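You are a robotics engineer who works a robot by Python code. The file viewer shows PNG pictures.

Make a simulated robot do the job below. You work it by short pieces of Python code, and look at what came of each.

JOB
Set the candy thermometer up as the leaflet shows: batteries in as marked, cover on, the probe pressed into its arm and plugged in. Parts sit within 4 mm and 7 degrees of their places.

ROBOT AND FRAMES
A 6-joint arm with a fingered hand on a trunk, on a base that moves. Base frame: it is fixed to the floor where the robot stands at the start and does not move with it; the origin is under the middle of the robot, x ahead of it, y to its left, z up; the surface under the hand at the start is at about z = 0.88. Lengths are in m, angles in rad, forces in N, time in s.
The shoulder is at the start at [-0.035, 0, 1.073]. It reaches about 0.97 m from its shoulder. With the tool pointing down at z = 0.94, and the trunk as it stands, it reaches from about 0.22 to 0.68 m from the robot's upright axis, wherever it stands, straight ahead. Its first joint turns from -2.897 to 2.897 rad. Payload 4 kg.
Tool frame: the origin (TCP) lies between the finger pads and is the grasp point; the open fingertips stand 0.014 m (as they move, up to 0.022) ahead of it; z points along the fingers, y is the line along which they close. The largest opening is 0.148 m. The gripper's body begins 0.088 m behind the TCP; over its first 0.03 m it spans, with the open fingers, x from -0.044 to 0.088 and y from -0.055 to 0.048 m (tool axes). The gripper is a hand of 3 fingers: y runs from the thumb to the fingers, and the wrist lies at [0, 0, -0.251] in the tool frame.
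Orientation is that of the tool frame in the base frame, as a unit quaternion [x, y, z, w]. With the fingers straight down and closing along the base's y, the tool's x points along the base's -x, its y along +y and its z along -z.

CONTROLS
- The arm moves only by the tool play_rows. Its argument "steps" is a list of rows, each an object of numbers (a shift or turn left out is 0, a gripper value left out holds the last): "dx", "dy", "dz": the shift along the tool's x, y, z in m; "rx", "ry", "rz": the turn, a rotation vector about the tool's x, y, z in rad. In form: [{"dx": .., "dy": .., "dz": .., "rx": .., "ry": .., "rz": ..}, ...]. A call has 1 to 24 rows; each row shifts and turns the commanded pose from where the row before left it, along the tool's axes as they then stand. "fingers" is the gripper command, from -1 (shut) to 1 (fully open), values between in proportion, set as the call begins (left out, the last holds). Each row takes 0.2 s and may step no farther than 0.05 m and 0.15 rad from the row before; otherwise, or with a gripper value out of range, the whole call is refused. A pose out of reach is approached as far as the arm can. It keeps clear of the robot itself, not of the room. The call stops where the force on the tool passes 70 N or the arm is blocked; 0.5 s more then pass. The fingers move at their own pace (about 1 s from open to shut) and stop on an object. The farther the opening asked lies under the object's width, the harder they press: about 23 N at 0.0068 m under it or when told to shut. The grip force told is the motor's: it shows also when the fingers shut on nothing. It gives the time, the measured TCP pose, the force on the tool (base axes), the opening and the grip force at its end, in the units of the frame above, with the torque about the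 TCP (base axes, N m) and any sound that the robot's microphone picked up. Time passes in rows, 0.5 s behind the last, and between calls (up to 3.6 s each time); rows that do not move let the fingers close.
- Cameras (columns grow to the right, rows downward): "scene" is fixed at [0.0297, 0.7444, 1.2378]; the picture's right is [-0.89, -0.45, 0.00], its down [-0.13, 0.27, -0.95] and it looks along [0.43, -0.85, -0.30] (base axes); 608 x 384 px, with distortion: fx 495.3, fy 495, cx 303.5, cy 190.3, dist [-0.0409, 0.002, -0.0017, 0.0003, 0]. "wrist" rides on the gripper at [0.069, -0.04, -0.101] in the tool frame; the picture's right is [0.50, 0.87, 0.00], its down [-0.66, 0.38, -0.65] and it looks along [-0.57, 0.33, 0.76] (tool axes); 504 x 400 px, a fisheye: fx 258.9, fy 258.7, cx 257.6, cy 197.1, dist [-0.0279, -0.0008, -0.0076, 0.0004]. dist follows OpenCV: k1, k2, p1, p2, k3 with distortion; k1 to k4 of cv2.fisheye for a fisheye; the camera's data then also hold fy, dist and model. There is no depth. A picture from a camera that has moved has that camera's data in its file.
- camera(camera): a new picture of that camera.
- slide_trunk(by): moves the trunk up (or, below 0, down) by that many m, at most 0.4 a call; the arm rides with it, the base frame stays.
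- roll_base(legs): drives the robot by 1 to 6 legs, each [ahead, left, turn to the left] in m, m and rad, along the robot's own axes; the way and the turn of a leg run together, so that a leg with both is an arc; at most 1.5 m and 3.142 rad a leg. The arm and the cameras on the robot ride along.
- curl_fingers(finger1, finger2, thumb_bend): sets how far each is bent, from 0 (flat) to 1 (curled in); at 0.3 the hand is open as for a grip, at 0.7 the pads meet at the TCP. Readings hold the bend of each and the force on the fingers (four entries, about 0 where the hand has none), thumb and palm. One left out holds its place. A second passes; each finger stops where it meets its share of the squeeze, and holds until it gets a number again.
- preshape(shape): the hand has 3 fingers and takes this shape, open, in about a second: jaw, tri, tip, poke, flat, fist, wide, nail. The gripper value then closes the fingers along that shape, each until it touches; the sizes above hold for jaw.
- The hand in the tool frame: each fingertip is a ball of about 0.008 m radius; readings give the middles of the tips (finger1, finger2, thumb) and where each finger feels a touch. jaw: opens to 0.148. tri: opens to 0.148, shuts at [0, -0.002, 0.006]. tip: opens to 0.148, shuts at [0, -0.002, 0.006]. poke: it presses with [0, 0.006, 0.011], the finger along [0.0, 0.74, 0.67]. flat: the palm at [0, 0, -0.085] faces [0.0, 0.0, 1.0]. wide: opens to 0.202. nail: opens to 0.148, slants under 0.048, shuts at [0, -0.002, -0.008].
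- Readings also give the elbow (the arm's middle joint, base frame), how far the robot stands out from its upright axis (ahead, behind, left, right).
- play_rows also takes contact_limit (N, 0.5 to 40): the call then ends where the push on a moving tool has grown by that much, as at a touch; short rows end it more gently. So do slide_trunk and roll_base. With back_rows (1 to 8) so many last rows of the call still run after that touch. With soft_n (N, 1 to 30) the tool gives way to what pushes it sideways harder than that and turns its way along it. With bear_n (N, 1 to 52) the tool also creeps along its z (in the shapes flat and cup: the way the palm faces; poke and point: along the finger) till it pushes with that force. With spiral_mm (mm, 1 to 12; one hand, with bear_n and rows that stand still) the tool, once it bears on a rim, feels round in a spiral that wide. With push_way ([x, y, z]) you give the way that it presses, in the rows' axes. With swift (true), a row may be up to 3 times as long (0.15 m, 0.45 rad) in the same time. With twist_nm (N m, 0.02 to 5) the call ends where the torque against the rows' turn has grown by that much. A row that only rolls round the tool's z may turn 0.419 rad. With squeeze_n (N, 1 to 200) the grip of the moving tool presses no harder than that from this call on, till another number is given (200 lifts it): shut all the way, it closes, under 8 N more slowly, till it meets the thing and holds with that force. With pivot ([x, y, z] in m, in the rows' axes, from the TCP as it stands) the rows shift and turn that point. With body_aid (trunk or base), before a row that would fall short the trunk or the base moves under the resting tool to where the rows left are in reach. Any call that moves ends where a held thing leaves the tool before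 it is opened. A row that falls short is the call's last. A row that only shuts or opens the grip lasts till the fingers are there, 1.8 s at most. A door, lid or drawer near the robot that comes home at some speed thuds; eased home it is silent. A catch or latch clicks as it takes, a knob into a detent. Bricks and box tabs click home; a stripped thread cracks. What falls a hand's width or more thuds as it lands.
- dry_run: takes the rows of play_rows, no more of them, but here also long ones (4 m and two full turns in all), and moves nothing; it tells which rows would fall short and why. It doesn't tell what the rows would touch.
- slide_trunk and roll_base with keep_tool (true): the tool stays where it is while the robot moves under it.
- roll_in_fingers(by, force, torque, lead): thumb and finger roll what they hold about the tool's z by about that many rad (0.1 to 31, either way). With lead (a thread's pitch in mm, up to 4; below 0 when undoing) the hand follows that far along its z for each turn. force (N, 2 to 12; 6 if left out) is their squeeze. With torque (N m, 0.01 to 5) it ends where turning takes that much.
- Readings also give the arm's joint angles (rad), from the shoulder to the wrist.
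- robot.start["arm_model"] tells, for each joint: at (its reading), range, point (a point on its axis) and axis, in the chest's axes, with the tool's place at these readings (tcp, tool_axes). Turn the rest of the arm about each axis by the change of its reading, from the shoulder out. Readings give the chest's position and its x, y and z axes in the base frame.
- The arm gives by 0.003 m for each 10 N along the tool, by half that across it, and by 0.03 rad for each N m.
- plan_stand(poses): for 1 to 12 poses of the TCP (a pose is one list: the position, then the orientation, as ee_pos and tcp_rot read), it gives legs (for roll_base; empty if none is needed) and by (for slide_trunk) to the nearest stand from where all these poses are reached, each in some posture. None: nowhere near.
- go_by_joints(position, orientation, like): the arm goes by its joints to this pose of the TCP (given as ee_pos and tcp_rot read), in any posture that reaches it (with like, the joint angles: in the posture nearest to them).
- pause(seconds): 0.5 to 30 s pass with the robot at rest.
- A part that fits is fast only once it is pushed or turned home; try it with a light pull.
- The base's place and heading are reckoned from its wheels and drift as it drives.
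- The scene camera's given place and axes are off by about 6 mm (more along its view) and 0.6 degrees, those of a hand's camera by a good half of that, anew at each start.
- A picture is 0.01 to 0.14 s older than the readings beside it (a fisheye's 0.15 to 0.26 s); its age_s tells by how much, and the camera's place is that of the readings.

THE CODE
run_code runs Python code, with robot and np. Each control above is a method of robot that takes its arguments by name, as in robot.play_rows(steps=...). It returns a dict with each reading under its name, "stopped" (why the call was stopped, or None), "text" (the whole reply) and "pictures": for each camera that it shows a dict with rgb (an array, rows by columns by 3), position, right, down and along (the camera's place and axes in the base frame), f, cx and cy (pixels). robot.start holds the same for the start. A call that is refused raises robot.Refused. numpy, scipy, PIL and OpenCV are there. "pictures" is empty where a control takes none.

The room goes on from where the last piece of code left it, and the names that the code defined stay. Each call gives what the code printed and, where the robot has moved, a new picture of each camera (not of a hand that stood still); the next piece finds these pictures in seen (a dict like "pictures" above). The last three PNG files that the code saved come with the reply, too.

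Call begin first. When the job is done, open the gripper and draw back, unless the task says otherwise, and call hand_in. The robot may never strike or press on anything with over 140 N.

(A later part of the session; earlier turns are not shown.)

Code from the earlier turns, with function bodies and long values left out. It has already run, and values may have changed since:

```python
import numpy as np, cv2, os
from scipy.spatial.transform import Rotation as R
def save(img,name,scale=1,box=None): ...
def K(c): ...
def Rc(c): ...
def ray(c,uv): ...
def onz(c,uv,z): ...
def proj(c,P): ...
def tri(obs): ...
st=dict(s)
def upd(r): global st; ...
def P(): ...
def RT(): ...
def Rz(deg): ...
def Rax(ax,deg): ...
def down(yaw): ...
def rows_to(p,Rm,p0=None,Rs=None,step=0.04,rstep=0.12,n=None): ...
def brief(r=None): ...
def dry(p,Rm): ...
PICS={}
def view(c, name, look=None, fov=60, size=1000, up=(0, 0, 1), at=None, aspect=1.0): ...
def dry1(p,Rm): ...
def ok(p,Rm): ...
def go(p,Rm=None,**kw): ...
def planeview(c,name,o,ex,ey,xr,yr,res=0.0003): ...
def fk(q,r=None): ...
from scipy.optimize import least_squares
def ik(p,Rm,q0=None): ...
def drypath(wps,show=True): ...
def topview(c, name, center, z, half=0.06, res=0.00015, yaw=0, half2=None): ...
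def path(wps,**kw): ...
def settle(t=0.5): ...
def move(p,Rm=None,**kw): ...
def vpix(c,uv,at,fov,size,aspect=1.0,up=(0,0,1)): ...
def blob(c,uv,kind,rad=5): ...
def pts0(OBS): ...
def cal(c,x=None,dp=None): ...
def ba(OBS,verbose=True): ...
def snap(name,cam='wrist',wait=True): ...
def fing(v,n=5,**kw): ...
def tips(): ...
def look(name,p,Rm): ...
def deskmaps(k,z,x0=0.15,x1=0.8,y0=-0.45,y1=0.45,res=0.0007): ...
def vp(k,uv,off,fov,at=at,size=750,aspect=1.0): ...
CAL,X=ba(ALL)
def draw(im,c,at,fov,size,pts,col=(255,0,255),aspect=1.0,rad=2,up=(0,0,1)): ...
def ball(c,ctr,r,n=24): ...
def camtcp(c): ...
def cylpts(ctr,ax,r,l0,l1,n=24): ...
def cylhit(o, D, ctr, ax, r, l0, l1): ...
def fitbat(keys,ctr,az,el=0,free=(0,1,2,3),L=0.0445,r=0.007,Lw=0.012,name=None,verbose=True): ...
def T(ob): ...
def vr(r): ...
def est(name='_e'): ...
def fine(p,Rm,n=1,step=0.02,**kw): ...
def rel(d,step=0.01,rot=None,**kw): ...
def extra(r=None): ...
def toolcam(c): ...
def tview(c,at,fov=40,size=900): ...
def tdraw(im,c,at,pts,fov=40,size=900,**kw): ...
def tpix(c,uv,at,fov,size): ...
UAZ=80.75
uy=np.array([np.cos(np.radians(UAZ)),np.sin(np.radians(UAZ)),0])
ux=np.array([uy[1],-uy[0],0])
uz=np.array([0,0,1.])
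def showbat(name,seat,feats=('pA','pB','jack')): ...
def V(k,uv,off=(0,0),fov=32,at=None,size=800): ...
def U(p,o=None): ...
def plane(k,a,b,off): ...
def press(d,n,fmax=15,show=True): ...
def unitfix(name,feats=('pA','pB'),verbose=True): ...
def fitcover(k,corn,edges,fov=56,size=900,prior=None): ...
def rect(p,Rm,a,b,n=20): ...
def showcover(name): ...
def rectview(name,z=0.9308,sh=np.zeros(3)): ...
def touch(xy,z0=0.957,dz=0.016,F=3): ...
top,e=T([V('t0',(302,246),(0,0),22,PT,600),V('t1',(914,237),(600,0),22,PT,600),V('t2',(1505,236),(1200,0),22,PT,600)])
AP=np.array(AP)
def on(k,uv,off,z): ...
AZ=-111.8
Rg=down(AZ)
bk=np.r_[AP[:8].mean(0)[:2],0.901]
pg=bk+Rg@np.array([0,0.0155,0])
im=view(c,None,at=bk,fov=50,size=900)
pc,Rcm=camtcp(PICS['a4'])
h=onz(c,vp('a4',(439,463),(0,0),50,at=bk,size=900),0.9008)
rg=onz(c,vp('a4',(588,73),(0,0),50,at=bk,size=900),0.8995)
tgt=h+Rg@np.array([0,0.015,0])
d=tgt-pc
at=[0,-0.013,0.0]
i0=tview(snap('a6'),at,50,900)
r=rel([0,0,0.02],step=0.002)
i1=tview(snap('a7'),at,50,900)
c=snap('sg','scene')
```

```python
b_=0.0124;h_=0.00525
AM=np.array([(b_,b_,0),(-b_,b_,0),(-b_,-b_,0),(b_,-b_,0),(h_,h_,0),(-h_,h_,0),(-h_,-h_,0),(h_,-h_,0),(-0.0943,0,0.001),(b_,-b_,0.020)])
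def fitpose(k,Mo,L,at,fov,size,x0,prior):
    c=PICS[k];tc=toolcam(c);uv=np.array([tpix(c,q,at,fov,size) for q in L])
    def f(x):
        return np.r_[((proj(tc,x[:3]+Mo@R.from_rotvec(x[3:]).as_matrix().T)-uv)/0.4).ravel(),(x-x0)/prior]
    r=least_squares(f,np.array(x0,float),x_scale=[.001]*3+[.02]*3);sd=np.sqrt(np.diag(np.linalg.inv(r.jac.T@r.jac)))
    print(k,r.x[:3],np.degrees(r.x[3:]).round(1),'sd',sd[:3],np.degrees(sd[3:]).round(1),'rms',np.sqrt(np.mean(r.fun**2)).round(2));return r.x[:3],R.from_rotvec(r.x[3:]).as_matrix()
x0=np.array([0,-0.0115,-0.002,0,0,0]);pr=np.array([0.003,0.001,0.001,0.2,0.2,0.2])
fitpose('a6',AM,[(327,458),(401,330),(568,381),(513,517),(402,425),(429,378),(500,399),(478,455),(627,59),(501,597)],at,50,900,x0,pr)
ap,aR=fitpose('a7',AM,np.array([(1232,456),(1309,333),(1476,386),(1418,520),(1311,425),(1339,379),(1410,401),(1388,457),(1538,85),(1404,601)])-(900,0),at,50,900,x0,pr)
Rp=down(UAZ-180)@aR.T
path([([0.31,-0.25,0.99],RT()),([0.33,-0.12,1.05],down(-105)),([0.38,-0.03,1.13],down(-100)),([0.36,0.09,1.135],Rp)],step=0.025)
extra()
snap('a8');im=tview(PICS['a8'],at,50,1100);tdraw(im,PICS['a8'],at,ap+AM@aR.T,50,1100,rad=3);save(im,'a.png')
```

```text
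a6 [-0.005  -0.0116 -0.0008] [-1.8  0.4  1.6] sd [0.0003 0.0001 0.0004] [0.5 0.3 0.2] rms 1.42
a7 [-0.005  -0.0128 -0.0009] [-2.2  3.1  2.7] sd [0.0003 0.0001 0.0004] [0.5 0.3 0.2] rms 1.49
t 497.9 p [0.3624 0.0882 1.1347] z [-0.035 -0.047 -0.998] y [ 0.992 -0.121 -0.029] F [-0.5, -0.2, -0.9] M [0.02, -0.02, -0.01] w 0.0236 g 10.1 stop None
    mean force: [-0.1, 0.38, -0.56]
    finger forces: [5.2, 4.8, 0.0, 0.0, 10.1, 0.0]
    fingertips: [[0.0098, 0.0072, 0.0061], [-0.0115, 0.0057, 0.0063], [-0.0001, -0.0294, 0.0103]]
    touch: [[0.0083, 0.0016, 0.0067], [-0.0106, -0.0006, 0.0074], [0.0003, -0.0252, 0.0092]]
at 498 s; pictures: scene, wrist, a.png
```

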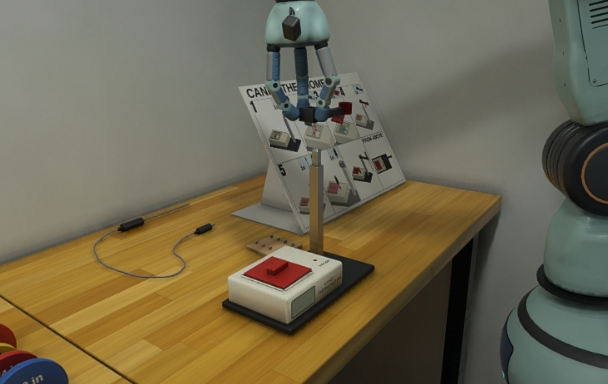

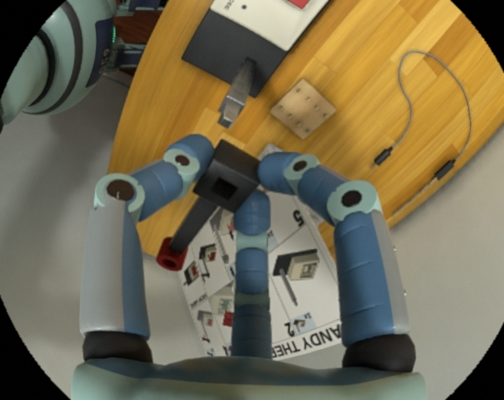

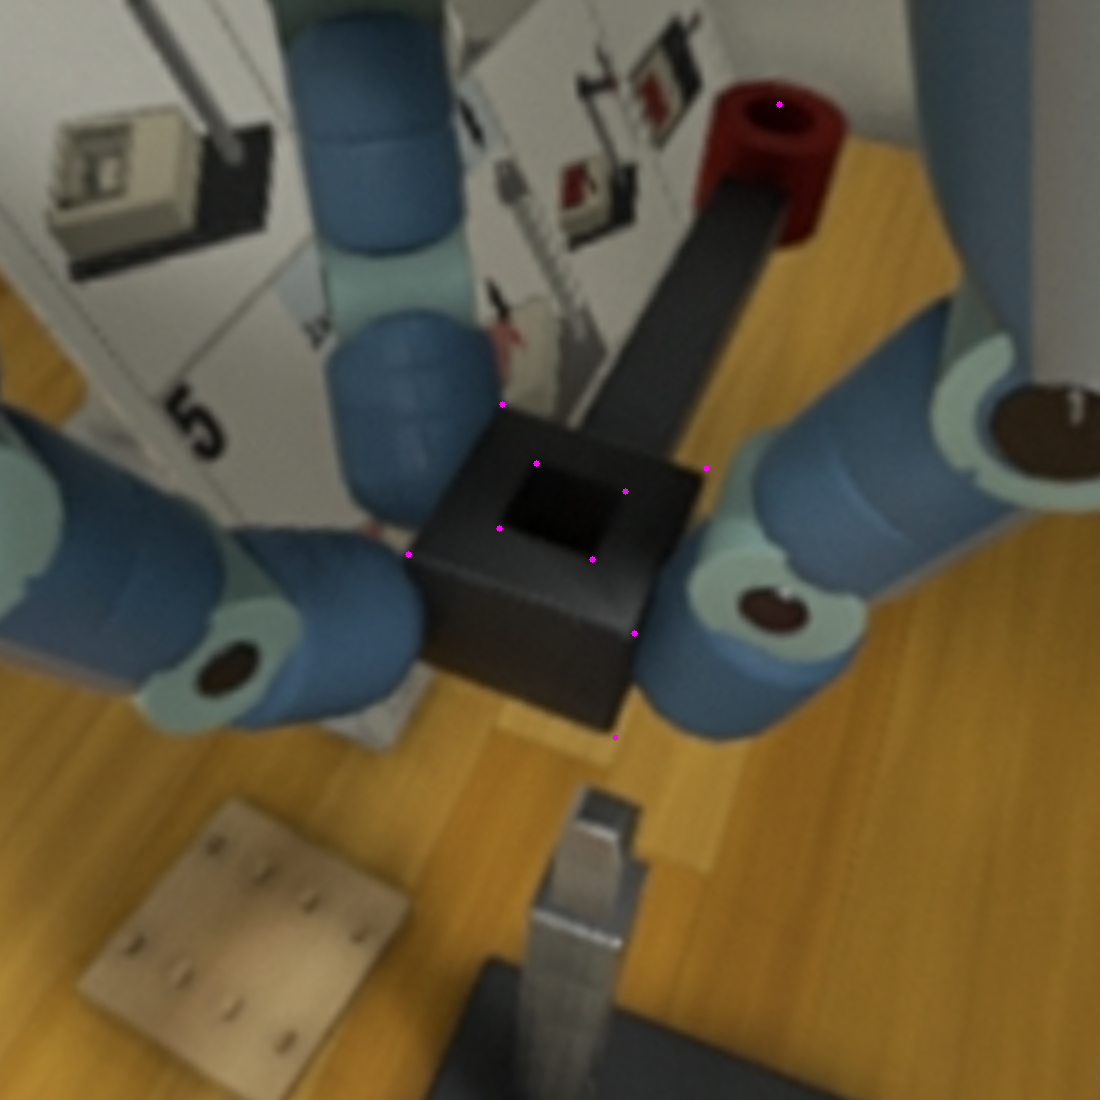

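```python
AM[9,2]=0.0195
ap,aR=fitpose('a8',AM,[(408,555),(499,406),(703,476),(632,634),(501,521),(534,464),(622,490),(593,556),(779,116),(610,733)],at,50,1100,x0,pr)
c=cal(PICS['a8'])
t_=onz(c,tpix(PICS['a8'],(606,812),at,50,1100),top[2]);print(t_,top)
PTOP=np.array([0.3400,0.0892,1.0762])
Rp=down(UAZ-180)@aR.T
hb=ap+aR@np.array([0,0,0.0195])
fine(PTOP+[0,0,0.006]-Rp@hb,Rp,n=2)
Ru=np.array([ux,uy,uz]).T
def showarm(name):
    c=cal(snap(name));p,Rt=camtcp(PICS[name]);a=PTOP
    print('hole bottom',U(p+Rt@hb,PTOP),'rot',np.degrees(R.from_matrix(Rt@aR@down(UAZ-180).T).as_rotvec()).round(1))
    im=view(c,None,at=a,fov=40,size=1100)
    draw(im,c,a,40,1100,p+(ap+AM@aR.T)@Rt.T,col=(0,255,255),rad=3)
    draw(im,c,a,40,1100,rect(np.r_[PTOP[:2],1.050],Ru,0.0077,0.0077,6));draw(im,c,a,40,1100,rect(np.r_[PTOP[:2],1.074],Ru,0.0048,0.0048,4))
    save(im,'a.png')
    s_=snap('sg','scene',wait=False);save(s_['rgb'],'b.png',12,(285,110,365,185))
showarm('a9')
```

```text
a8 [-0.0053 -0.0125 -0.0005] [-3.   4.1  2.9] sd [0.0003 0.0001 0.0005] [0.5 0.3 0.2] rms 1.33
[0.3387 0.0882 1.0762] [0.3401 0.0892 1.0762]
est [0.3521 0.0941 1.0997] err [-0.0009  0.001  -0.0005] rot err deg [-0.05  0.05  0.08] F [1.0, 0.3, -0.9]
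hole bottom [-0.0014  0.002   1.0825] rot [-0.1 -0.   0.1]
at 501 s; pictures: scene, wrist, a.png, b.png
```

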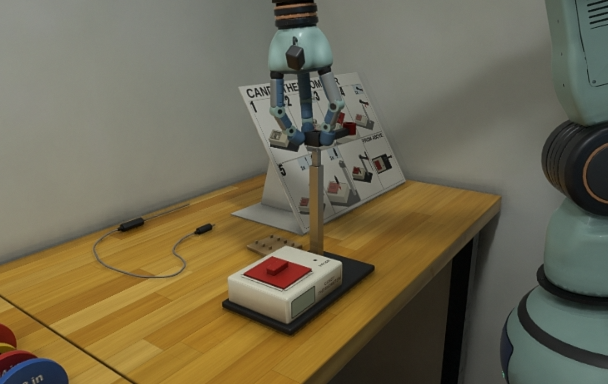

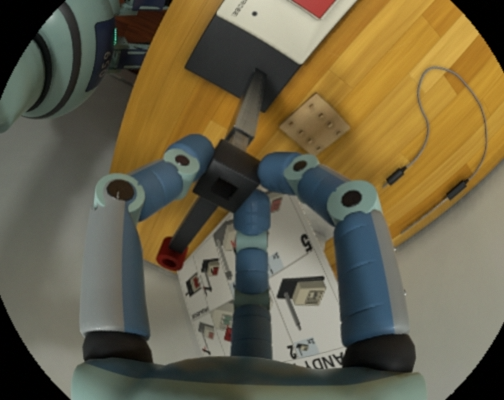

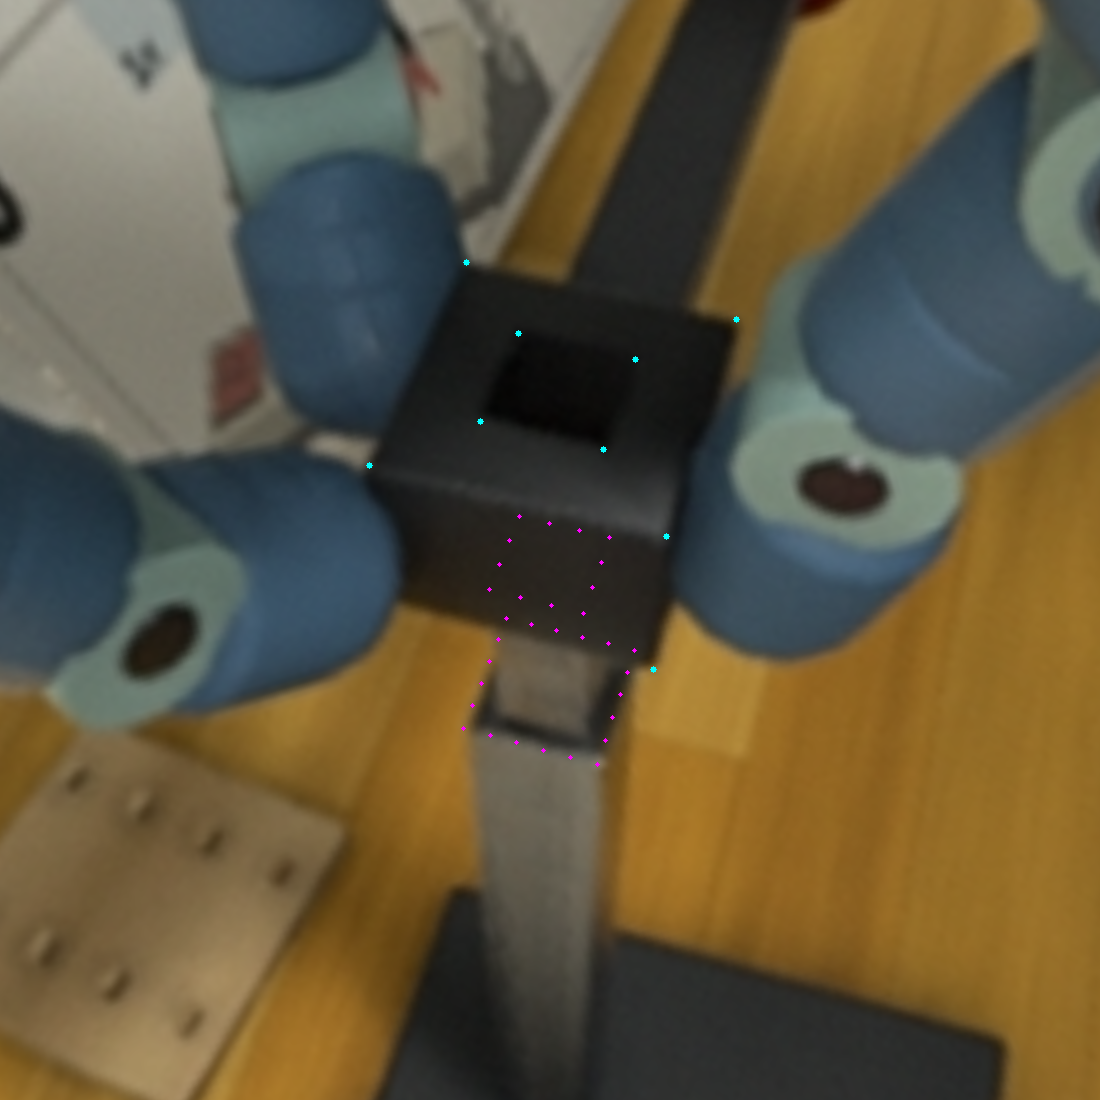

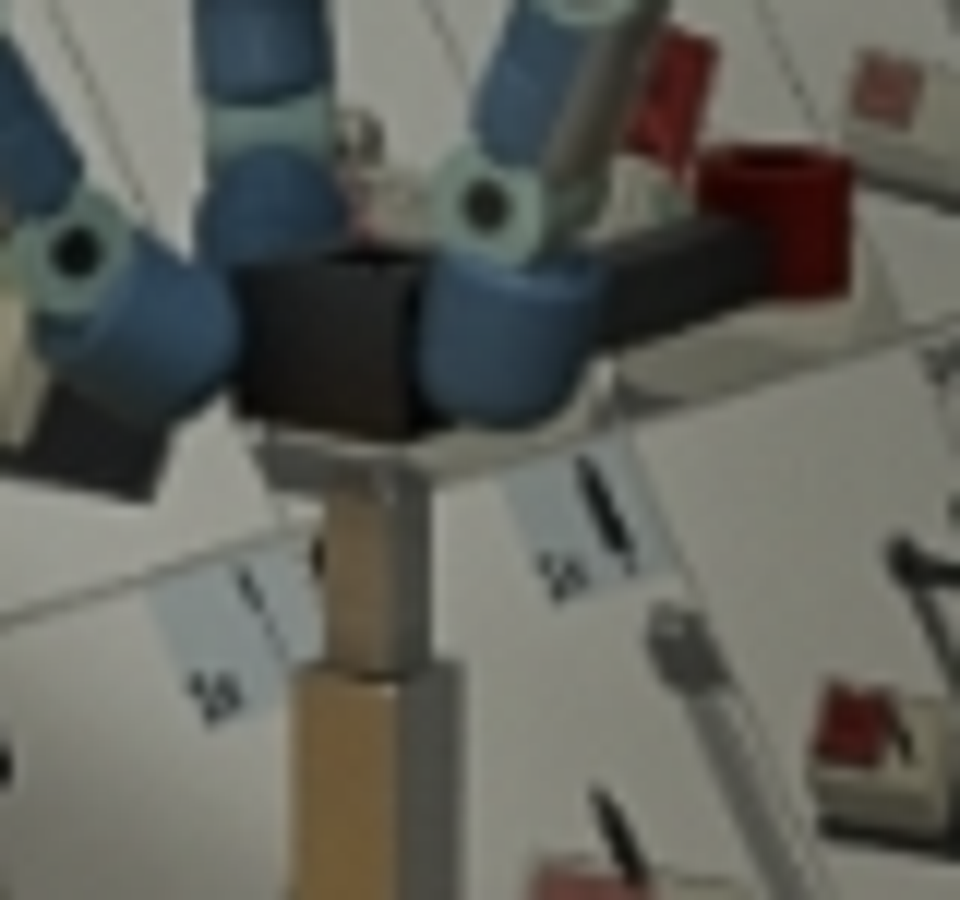

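```python
rel(0.0009*ux-0.0012*uy)
r=rel([0,0,-0.016],step=0.001,contact_limit=2.5);extra(r)
showarm('a10')
```

```text
t 501.5 p [0.3538 0.0924 1.1016] z [-0.063 -0.064 -0.996] y [ 0.992 -0.111 -0.056] F [-0.3, 0.3, -0.8] M [0.01, -0.01, -0.03] w 0.0236 g 10.0 stop None
t 504.7 p [0.3522 0.0937 1.0908] z [-0.063 -0.064 -0.996] y [ 0.992 -0.111 -0.056] F [0.5, -1.1, 0.6] M [0.02, 0.01, 0.0] w 0.023 g 10.4 stop stopped in row 13: the force on the tool changed by as much as was asked; the commanded pose now lies on the row's line, as far along as the tool got
    finger forces: [5.2, 5.3, 0.0, 0.1, 10.0, 0.1]
    fingertips: [[0.0096, 0.0063, 0.0056], [-0.0115, 0.0057, 0.0063], [-0.0001, -0.0294, 0.0103]]
    touch: [[0.0066, 0.002, 0.0072], [-0.0111, 0.0, 0.007], [0.0002, -0.0255, 0.0101]]
    stopped in row 13: the force on the tool changed by as much as was asked; the commanded pose now lies on the row's line, as far along as the tool got
hole bottom [-0.0002  0.0013  1.0726] rot [-0.   0.1  0.2]
at 505 s; pictures: scene, wrist, a.png, b.png
```

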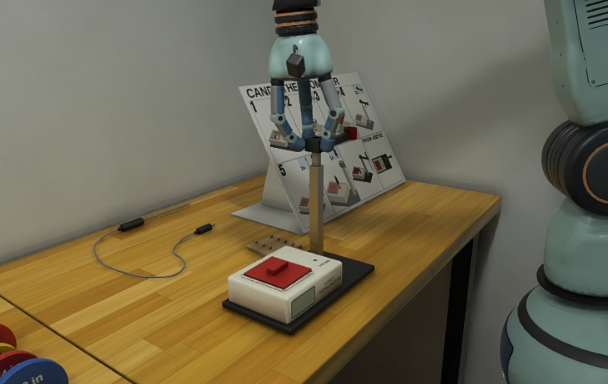

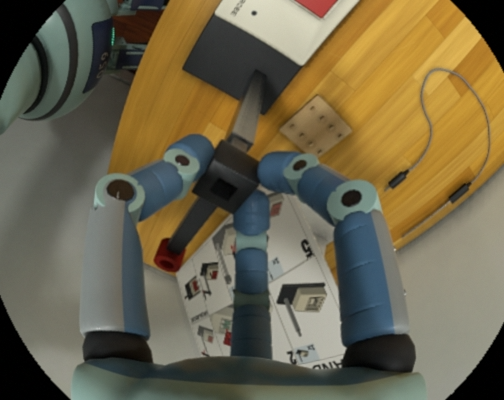

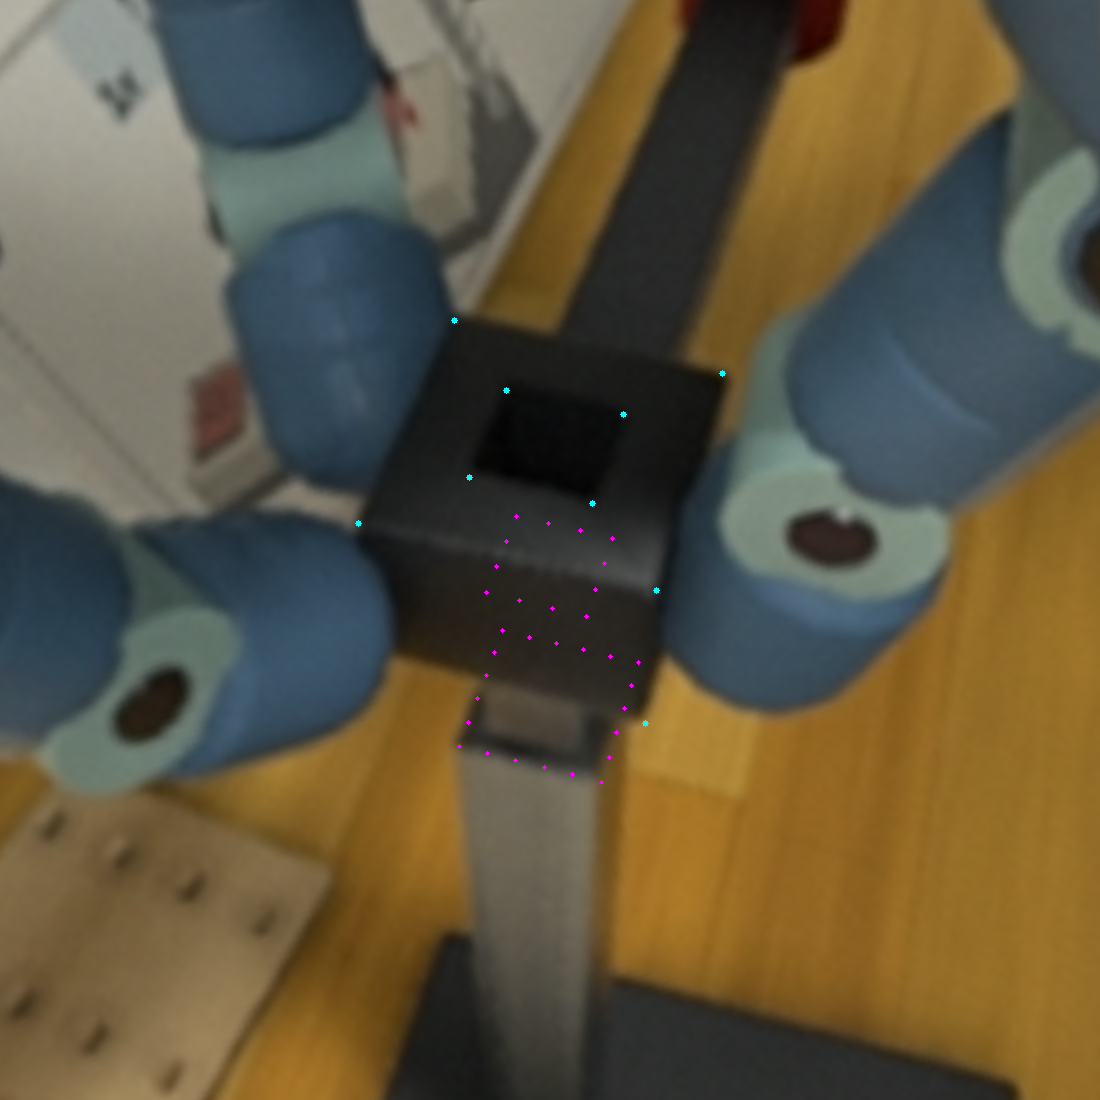

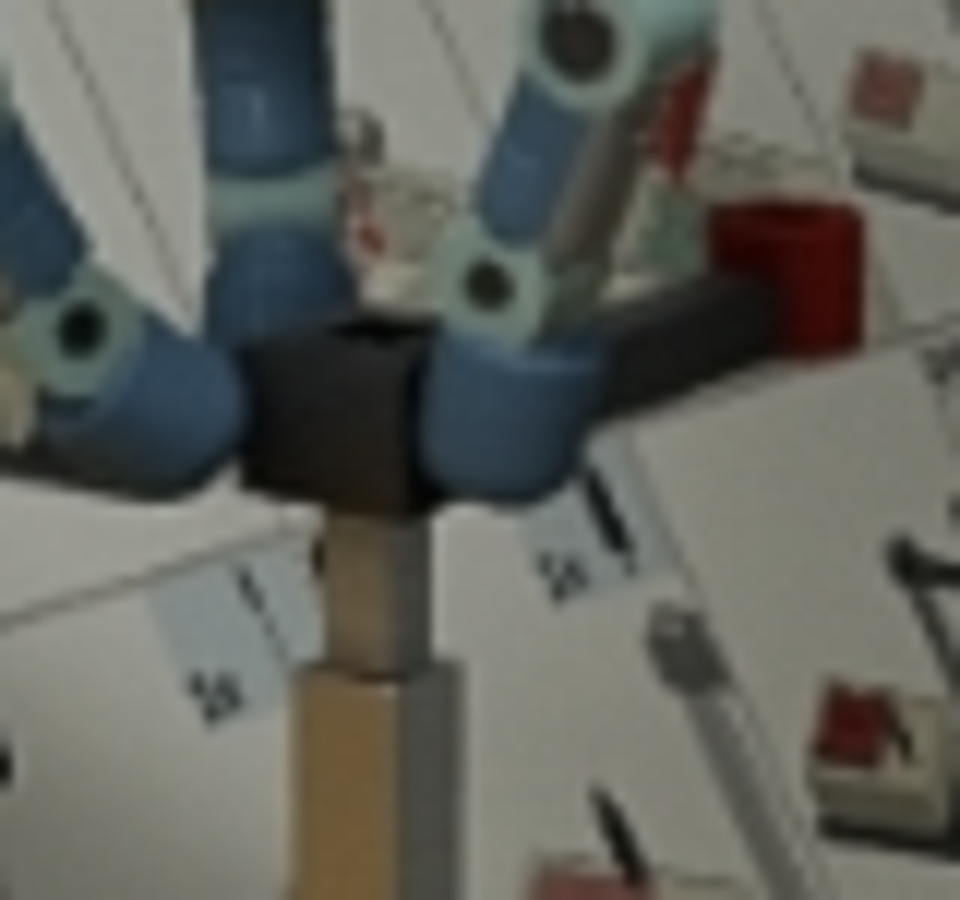

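```python
def insert(d,n,fmax=10,gain=0.00025,dead=0.7,show=True,zstop=None):
    d=np.array(d,float);u=d/np.linalg.norm(d);F=np.zeros(3)
    for i in range(n):
        Fl=F-(F@u)*u;m=np.linalg.norm(Fl);c_=Fl/m*min(gain*(m-dead),0.0007) if m>dead else np.zeros(3)
        v=RT().T@(d+c_)
        r=upd(robot.play_rows(steps=[dict(dx=float(v[0]),dy=float(v[1]),dz=float(v[2])),{},{},{}]))
        F=np.array(r.get('mean force',r['ft_force']))
        oth=[l for l in r['text'].split('\n') if any(w in l for w in('heard','stopp'))]
        pe=(P()+fk(st['joint angles'])[0])/2
        if show: print(i,pe,'F',F,'M',r['moment'],'ff',[r['finger forces'][j] for j in(0,1,4)],oth)
        if -F@u>fmax or r['stopped'] or (zstop is not None and pe[2]<zstop): break
    return r
r=insert([0,0,-0.001],14,8)
showarm('a11')
```

```text
0 [0.3506 0.0922 1.0909] F [-0.91 -1.11  1.61] M [0.04, 0.06, 0.01] ff [0.1, 4.2, 7.0] []
1 [0.3515 0.0933 1.0898] F [-1.92 -1.35  4.01] M [-0.03, 0.06, 0.02] ff [0.7, 7.0, 9.2] []
2 [0.3507 0.0932 1.0896] F [-1.94 -0.27  4.27] M [0.02, 0.09, 0.06] ff [2.2, 3.5, 6.3] []
3 [0.3499 0.0931 1.0889] F [-3.69  1.22  4.11] M [0.02, 0.08, 0.0] ff [2.3, 3.5, 6.6] []
4 [0.3493 0.0929 1.0874] F [-1.28  1.98  4.47] M [0.04, 0.03, 0.03] ff [2.8, 3.8, 6.1] []
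5 [0.3501 0.0937 1.0873] F [-1.61  2.35  5.82] M [-0.01, 0.08, 0.03] ff [2.9, 4.0, 6.2] []
6 [0.3498 0.0943 1.087 ] F [-0.85  1.14  4.43] M [0.01, 0.04, 0.03] ff [2.2, 4.6, 5.3] []
7 [0.3495 0.0948 1.086 ] F [-0.35  0.76  4.45] M [0.0, 0.05, 0.06] ff [2.0, 4.5, 5.2] []
8 [0.3496 0.0939 1.0841] F [-0.99  2.1   4.92] M [-0.01, 0.08, 0.0] ff [2.4, 4.2, 5.8] []
9 [0.3496 0.0939 1.0841] F [-1.21  2.05  4.98] M [0.0, 0.05, 0.04] ff [2.3, 4.2, 5.9] []
10 [0.3495 0.095  1.082 ] F [-2.03  0.76  4.65] M [-0.01, 0.06, 0.05] ff [1.7, 4.1, 6.2] []
11 [0.3494 0.0954 1.0816] F [-0.48  0.69  4.54] M [-0.03, 0.02, 0.03] ff [1.6, 4.4, 5.3] []
12 [0.3478 0.0945 1.079 ] F [0.55 0.11 1.12] M [-0.02, 0.01, 0.02] ff [0.0, 0.0, 0.6] ['heard: thud', 'stopped in row 4: the held thing left the tool; the commanded pose is now the measured one']
hole bottom [-0.0044  0.0034  1.0606] rot [-0.   0.1 -0.1]
at 518 s; pictures: scene, wrist, a.png, b.png
```

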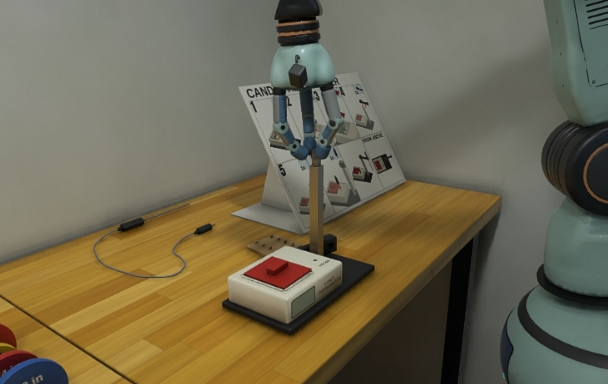

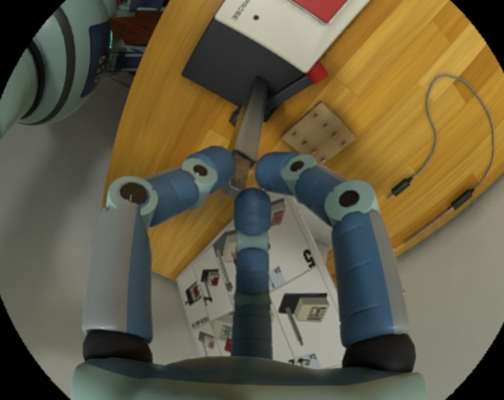

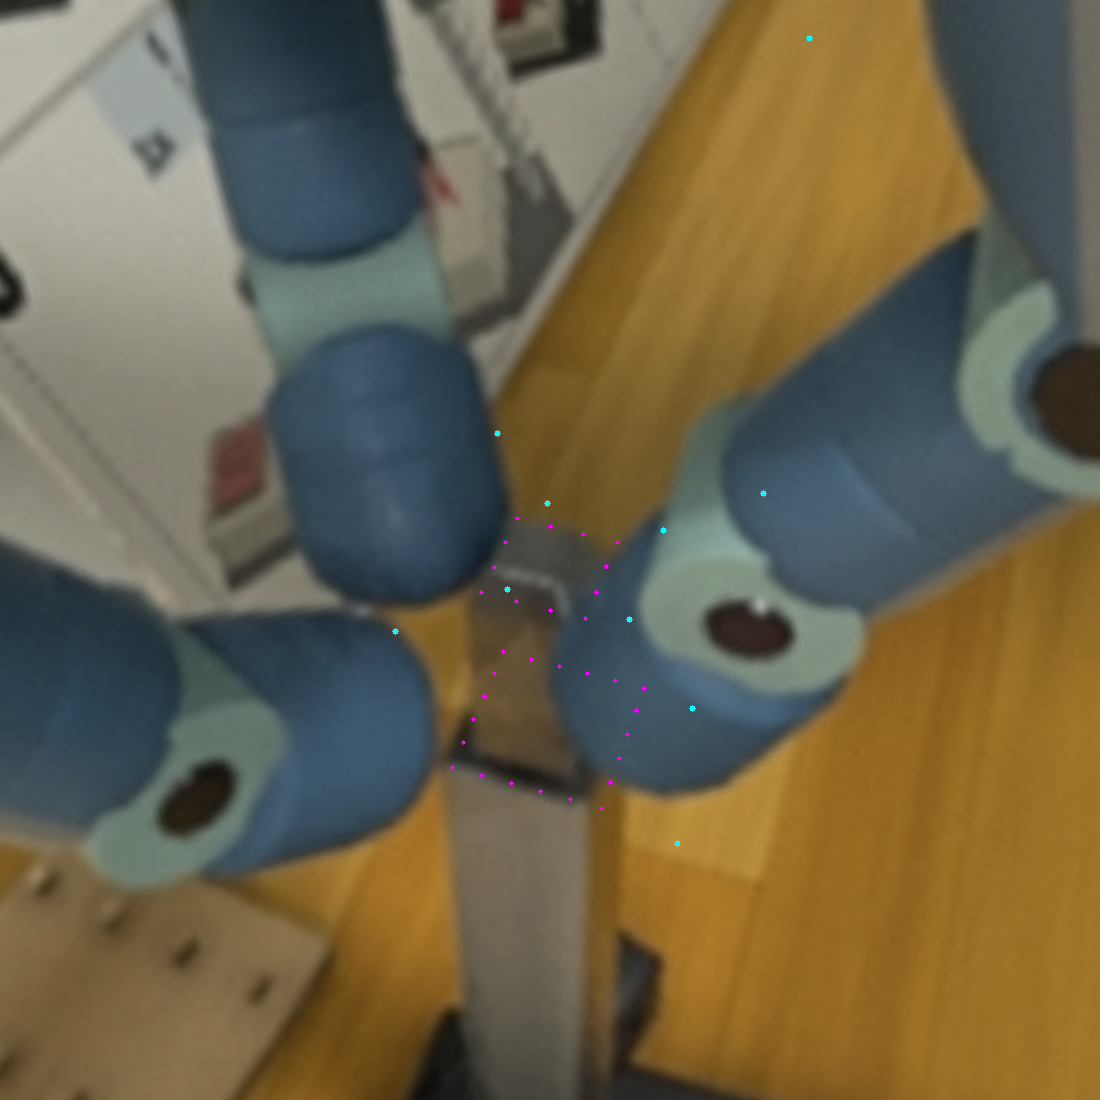

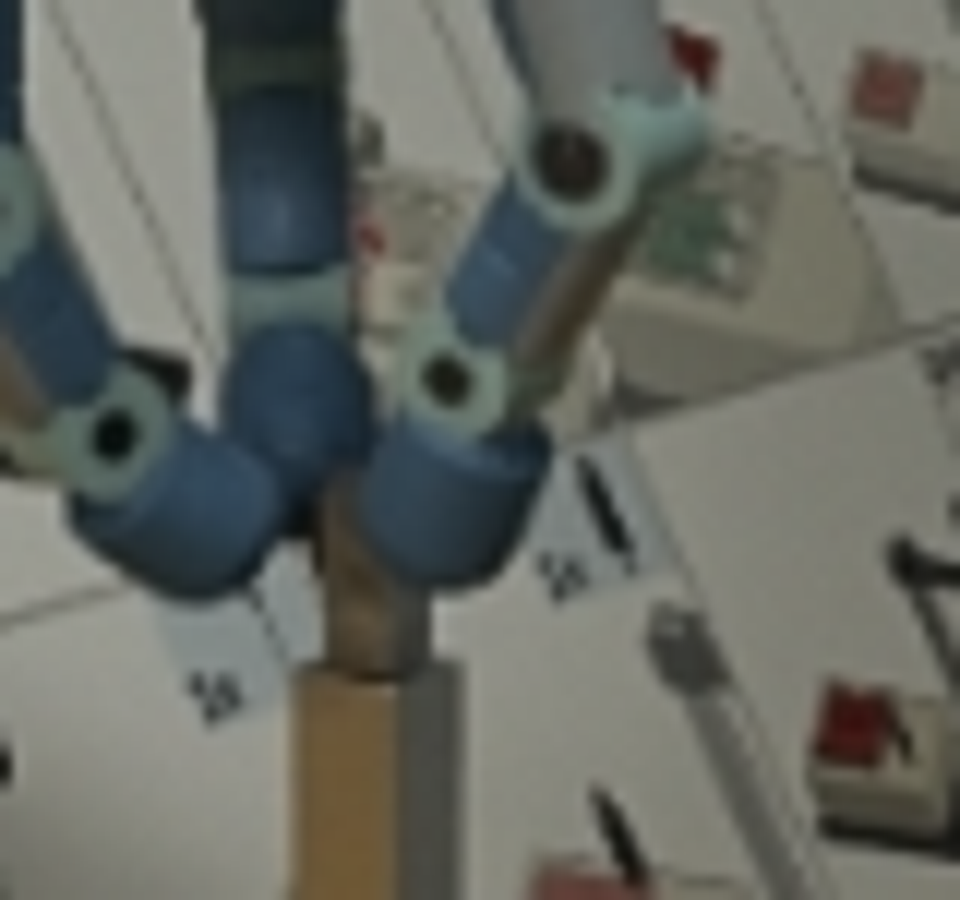

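```python
upd(robot.preshape(shape='jaw'));extra()
rel([0,0,0.035],step=0.008)
path([([0.37,0.08,1.12],down(-100))])
look('r0',[0.43,0.09,1.10],down(-170))
look('r1',[0.46,0.09,1.0],down(-190))
ar=[0.37,0.06,0.895]
save(np.hstack([view(cal(PICS['r0']),None,at=ar,fov=34,size=900),view(cal(PICS['r1']),None,at=ar,fov=46,size=900)]),'a.png')
c=snap('sg','scene');save(c['rgb'],'b.png',8,(240,205,380,290))
```

```text
finger forces: [0.1, 0.1, 0.1, 0.0, 0.1, 0.0]
    fingertips: [[0.067, 0.0375, 0.0077], [-0.0664, 0.0377, 0.0072], [-0.0001, -0.0801, 0.0059]]
t 520.9 p [0.3483 0.0956 1.1125] z [-0.063 -0.064 -0.996] y [ 0.992 -0.111 -0.056] F [0.1, 0.4, -0.1] M [-0.03, 0.0, 0.0] w 0.148 g 0.1 stop None
t 522.2 p [0.3723 0.081  1.1218] z [-0.    -0.003 -1.   ] y [ 0.985 -0.172  0.   ] F [-0.3, 0.6, -0.8] M [0.02, -0.04, 0.01] w 0.148 g 0.2 stop None
t 525.3 p [0.4273 0.0885 1.0985] z [-0.006  0.001 -1.   ] y [ 0.177 -0.984 -0.003] F [0.3, -0.7, 0.4] M [0.03, 0.0, 0.01] w 0.148 g 0.1 stop None
t 526.8 p [0.462  0.0895 1.0035] z [ 0.004  0.004 -1.   ] y [-0.175 -0.985 -0.004] F [0.0, -0.2, -0.2] M [0.01, -0.03, 0.0] w 0.148 g 0.1 stop None
at 527 s; pictures: scene, wrist, a.png, b.png
```

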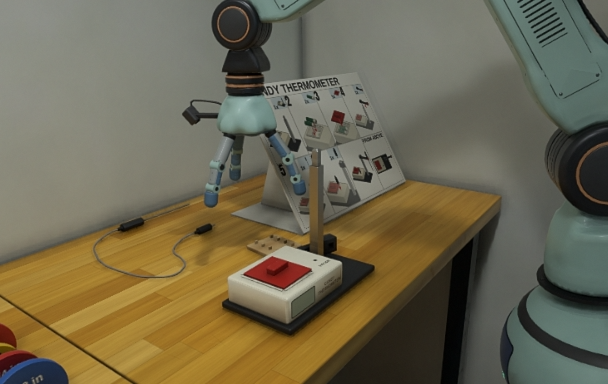

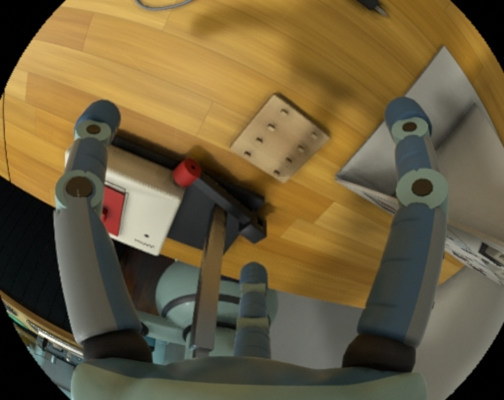

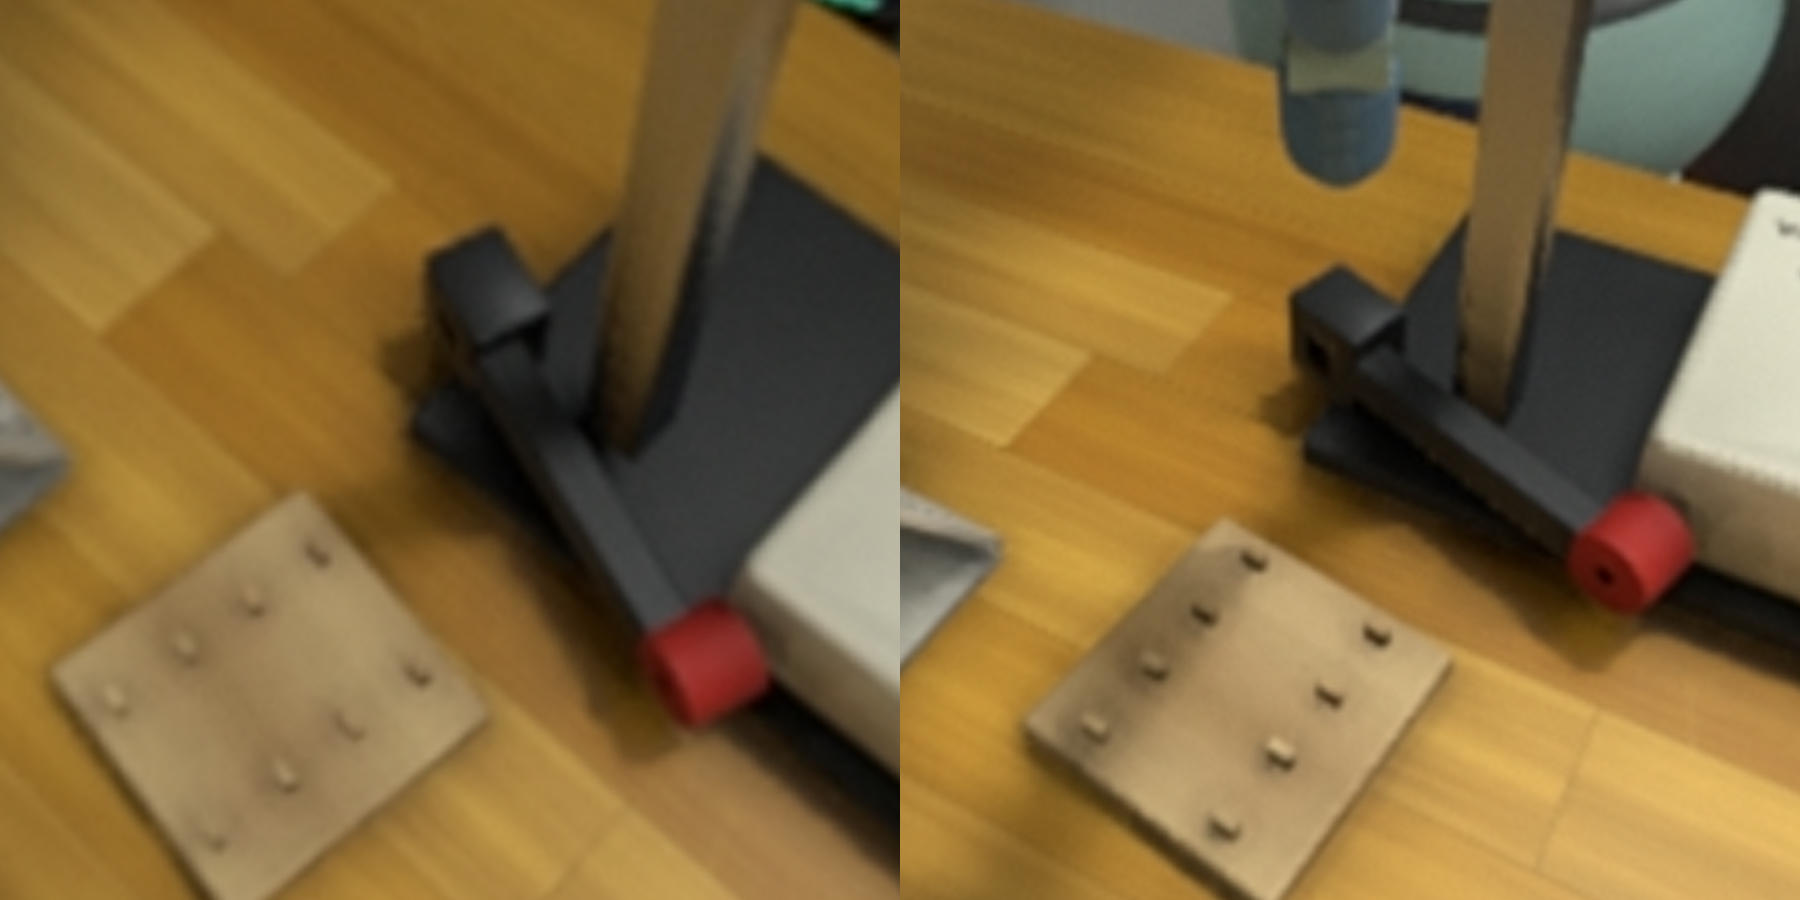

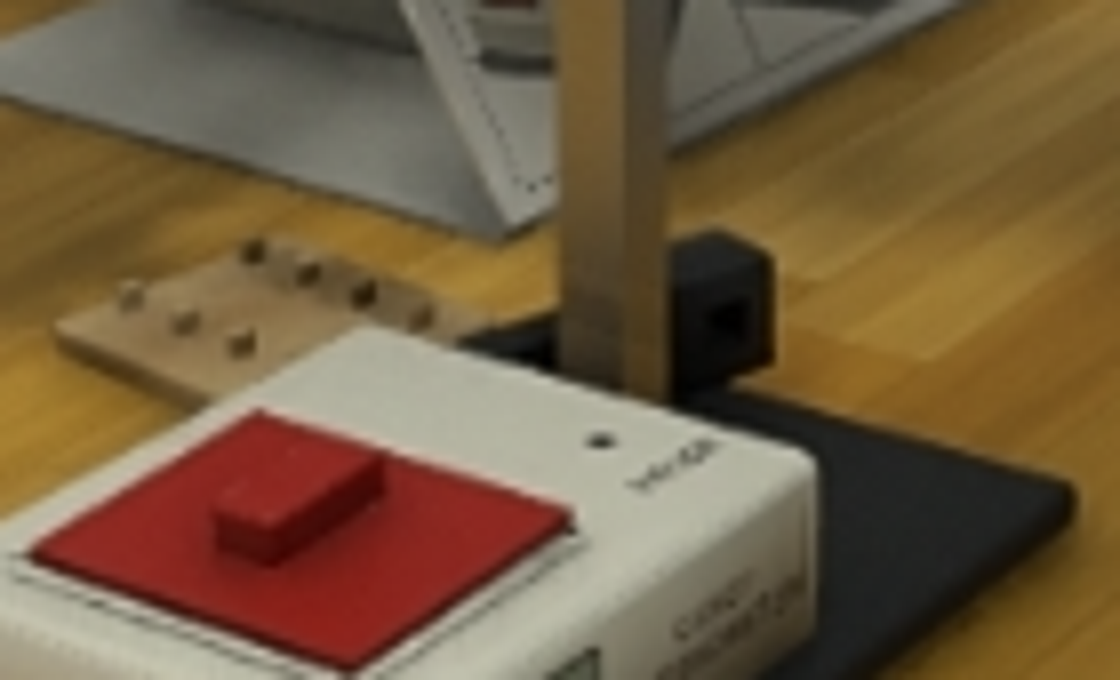

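```python
def W(k,uv):
    return V(k,uv,(0,0),34,ar,900) if k=='r0' else V(k,uv,(900,0),46,ar,900)
PP={}
for n,(a,b) in dict(outer_bot=((424,260),(1290,297)),outer_top=((495,225),(1341,265)),inner_top=((548,305),(1404,312)),inner_bot=((478,342),(1357,347)),ringhole=((668,688),(1605,573)),tr1=((303,490),(1227,518)),tr2=((492,712),(1453,660)),tr3=((52,672),(1025,722))).items():
    PP[n],e=T([W('r0',a),W('r1',b)]);print(n,PP[n],e)
for k,L in (('r0',[(303,490),(492,712),(52,672)]),('r1',[(1227,518),(1453,660),(1025,722)])):
    q=[onz(cal(PICS[k]),W(k,uv)[1],0.887) for uv in L];d=q[1]-q[0];print('tray ctr',(q[1]+q[2])/2,'az',np.degrees(np.arctan2(d[1],d[0])))
print('tray at start',np.mean([X[n] for n in('t1','t2','t3','t4')],0))
save(np.hstack([view(cal(PICS['r1']),None,at=[0.35,0.05,0.9],fov=14,size=700),view(cal(PICS['r1']),None,at=[0.39,0.125,0.895],fov=14,size=700)]),'a.png')
for az in (65,):
  for tilt in (25,35):
    Rm=Rax([np.sin(np.radians(az)),-np.cos(np.radians(az)),0],tilt)@down(az)
    print(tilt,Rm[:,2],ik(np.array([0.335,0.05,0.905]),Rm,[-0.1,0.1,0,2,0,0.8,-2.6]))
```

```text
outer_bot [0.3421 0.0346 0.9167] [array([0.1, 0.1]), array([-0.1, -0.1])]
outer_top [0.3251 0.0429 0.9164] [array([-0., -0.]), array([0., 0.])]
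inner_top [0.3353 0.0637 0.9138] [array([-0., -0.]), array([0.1, 0. ])]
inner_bot [0.3522 0.0559 0.9142] [array([-0.1, -0.1]), array([0.2, 0.1])]
ringhole [0.3941 0.1287 0.9031] [array([0.4, 0.5]), array([-0.7, -0.5])]
tr1 [0.3933 0.0344 0.885 ] [array([-0., -0.]), array([0., 0.])]
tr2 [0.4127 0.0991 0.8805] [array([-0.1, -0.1]), array([0.1, 0.1])]
tr3 [0.4591 0.0134 0.8842] [array([0.2, 0.1]), array([-0.3, -0.1])]
tray ctr [0.4368 0.0573 0.887 ] az 72.55793646999331
tray ctr [0.4383 0.0571 0.887 ] az 71.33763758251865
tray at start [0.4427 0.0576 0.8873]
25 [ 0.1786  0.383  -0.9063] (array([ 0.1437,  0.1064,  0.    ,  2.4002,  0.9665,  0.5442, -3.7068]), np.float64(2.3641297709459117e-07))
35 [ 0.2424  0.5198 -0.8192] (array([ 0.2598,  0.1571, -0.    ,  2.4381,  1.247 ,  0.6841, -4.0785]), np.float64(2.613235974009948e-07))
at 527 s; pictures: a.png
```

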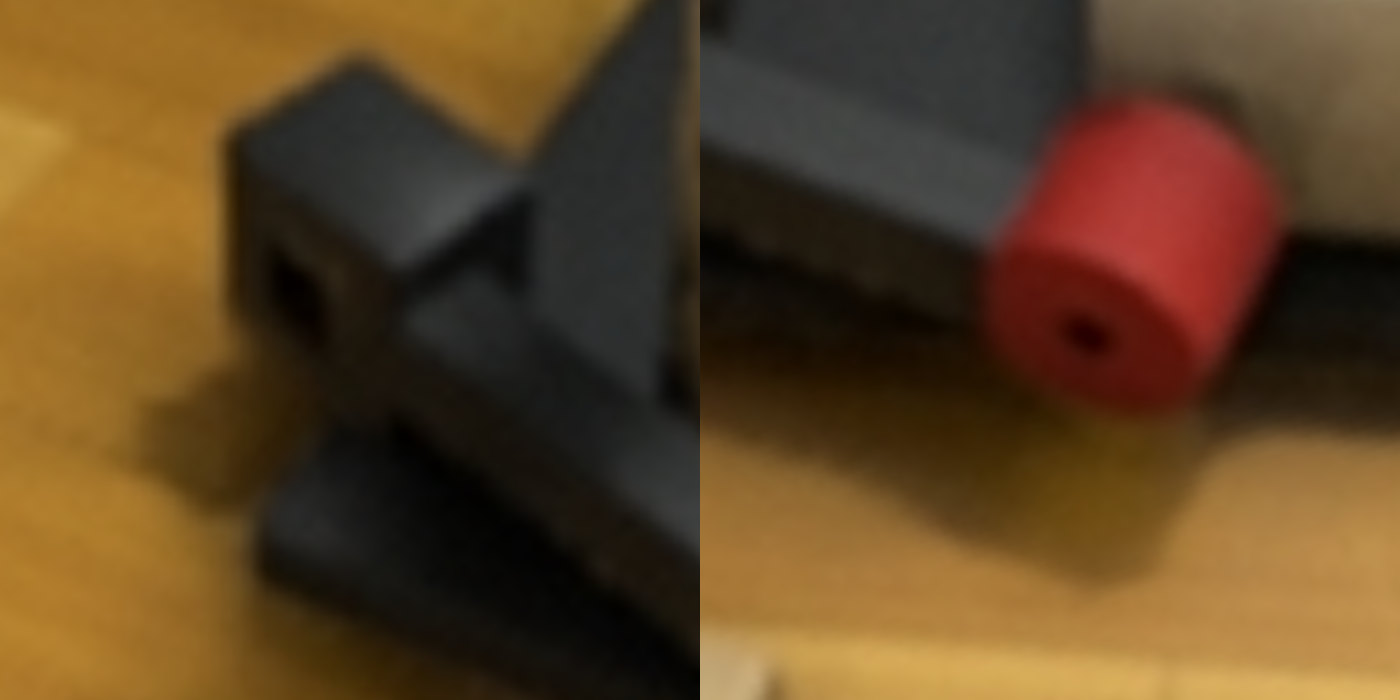

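```python
AZ=61.5;al=np.array([np.cos(np.radians(AZ)),np.sin(np.radians(AZ)),0]);la=np.array([al[1],-al[0],0])  # la points to the underside
Rg=Rax(la,40)@down(AZ-180);print(Rg)
bk=np.array([0.3387,0.0493,0.9025])
pg=bk-Rg@np.array([0,-0.0135,0.0065])
pre=pg-Rg[:,2]*0.045
wps=[([0.45,0.09,1.13],down(-190)),([0.40,-0.04,1.13],down(-118)),([0.33,-0.07,1.03],down(-118)),(pg-Rg[:,2]*0.09,Rg),(pre,Rg),(pg,Rg)]
print(drypath(wps),ik(pg,Rg,[0.2,0.1,0,2,1,0.8,-1]))
path(wps[:2])
fing(vr(0.04),squeeze_n=20)
upd(robot.curl_fingers(finger1=0.68,finger2=0.68,thumb_bend=0.53));settle(1.5);tips()
path(wps[2:4]);fine(pre,Rg)
c=cal(snap('x1'));im=view(c,None,at=bk,fov=50,size=1000,up=al)
draw(im,c,bk,50,1000,[PP[n] for n in('outer_bot','outer_top','inner_top','inner_bot','ringhole')],rad=3,up=al);save(im,'a.png')
```

```text
[[ 0.3655  0.8788  0.3067]
 [ 0.6732 -0.4772  0.5649]
 [ 0.6428 -0.     -0.766 ]]
11 every row is in reach
True (array([ 0.3283,  0.1983,  0.    ,  2.4298,  1.3538,  0.7614, -1.04  ]), np.float64(4.5360933597442527e-08))
t 532.0 p [ 0.4012 -0.0398  1.1284] z [ 0.003  0.002 -1.   ] y [ 0.88  -0.474  0.002] F [-0.8, -0.2, -0.4] M [-0.02, 0.01, -0.01] w 0.148 g 0.0 stop None
w 0.0321 bend [0.68, 0.68, 0.52] tips [[0.009, 0.0062, 0.006], [-0.0105, 0.0055, 0.0062], [-0.0001, -0.0405, 0.0053]] ff [0.0, 0.1, 0.1, 0.0, 0.0, 0.0] g 0.0
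t 541.4 p [ 0.3222 -0.0149  0.974 ] z [ 0.301  0.563 -0.77 ] y [ 0.88  -0.474 -0.002] F [-0.1, -0.8, 0.4] M [0.04, -0.02, 0.02] w 0.0317 g 0.0 stop None
est [0.3354 0.0124 0.9429] err [ 0.0006 -0.0014  0.0009] rot err deg [ 0.01 -0.24  0.08] F [-0.7, -0.8, 0.6]
at 543 s; pictures: scene, wrist, a.png
```

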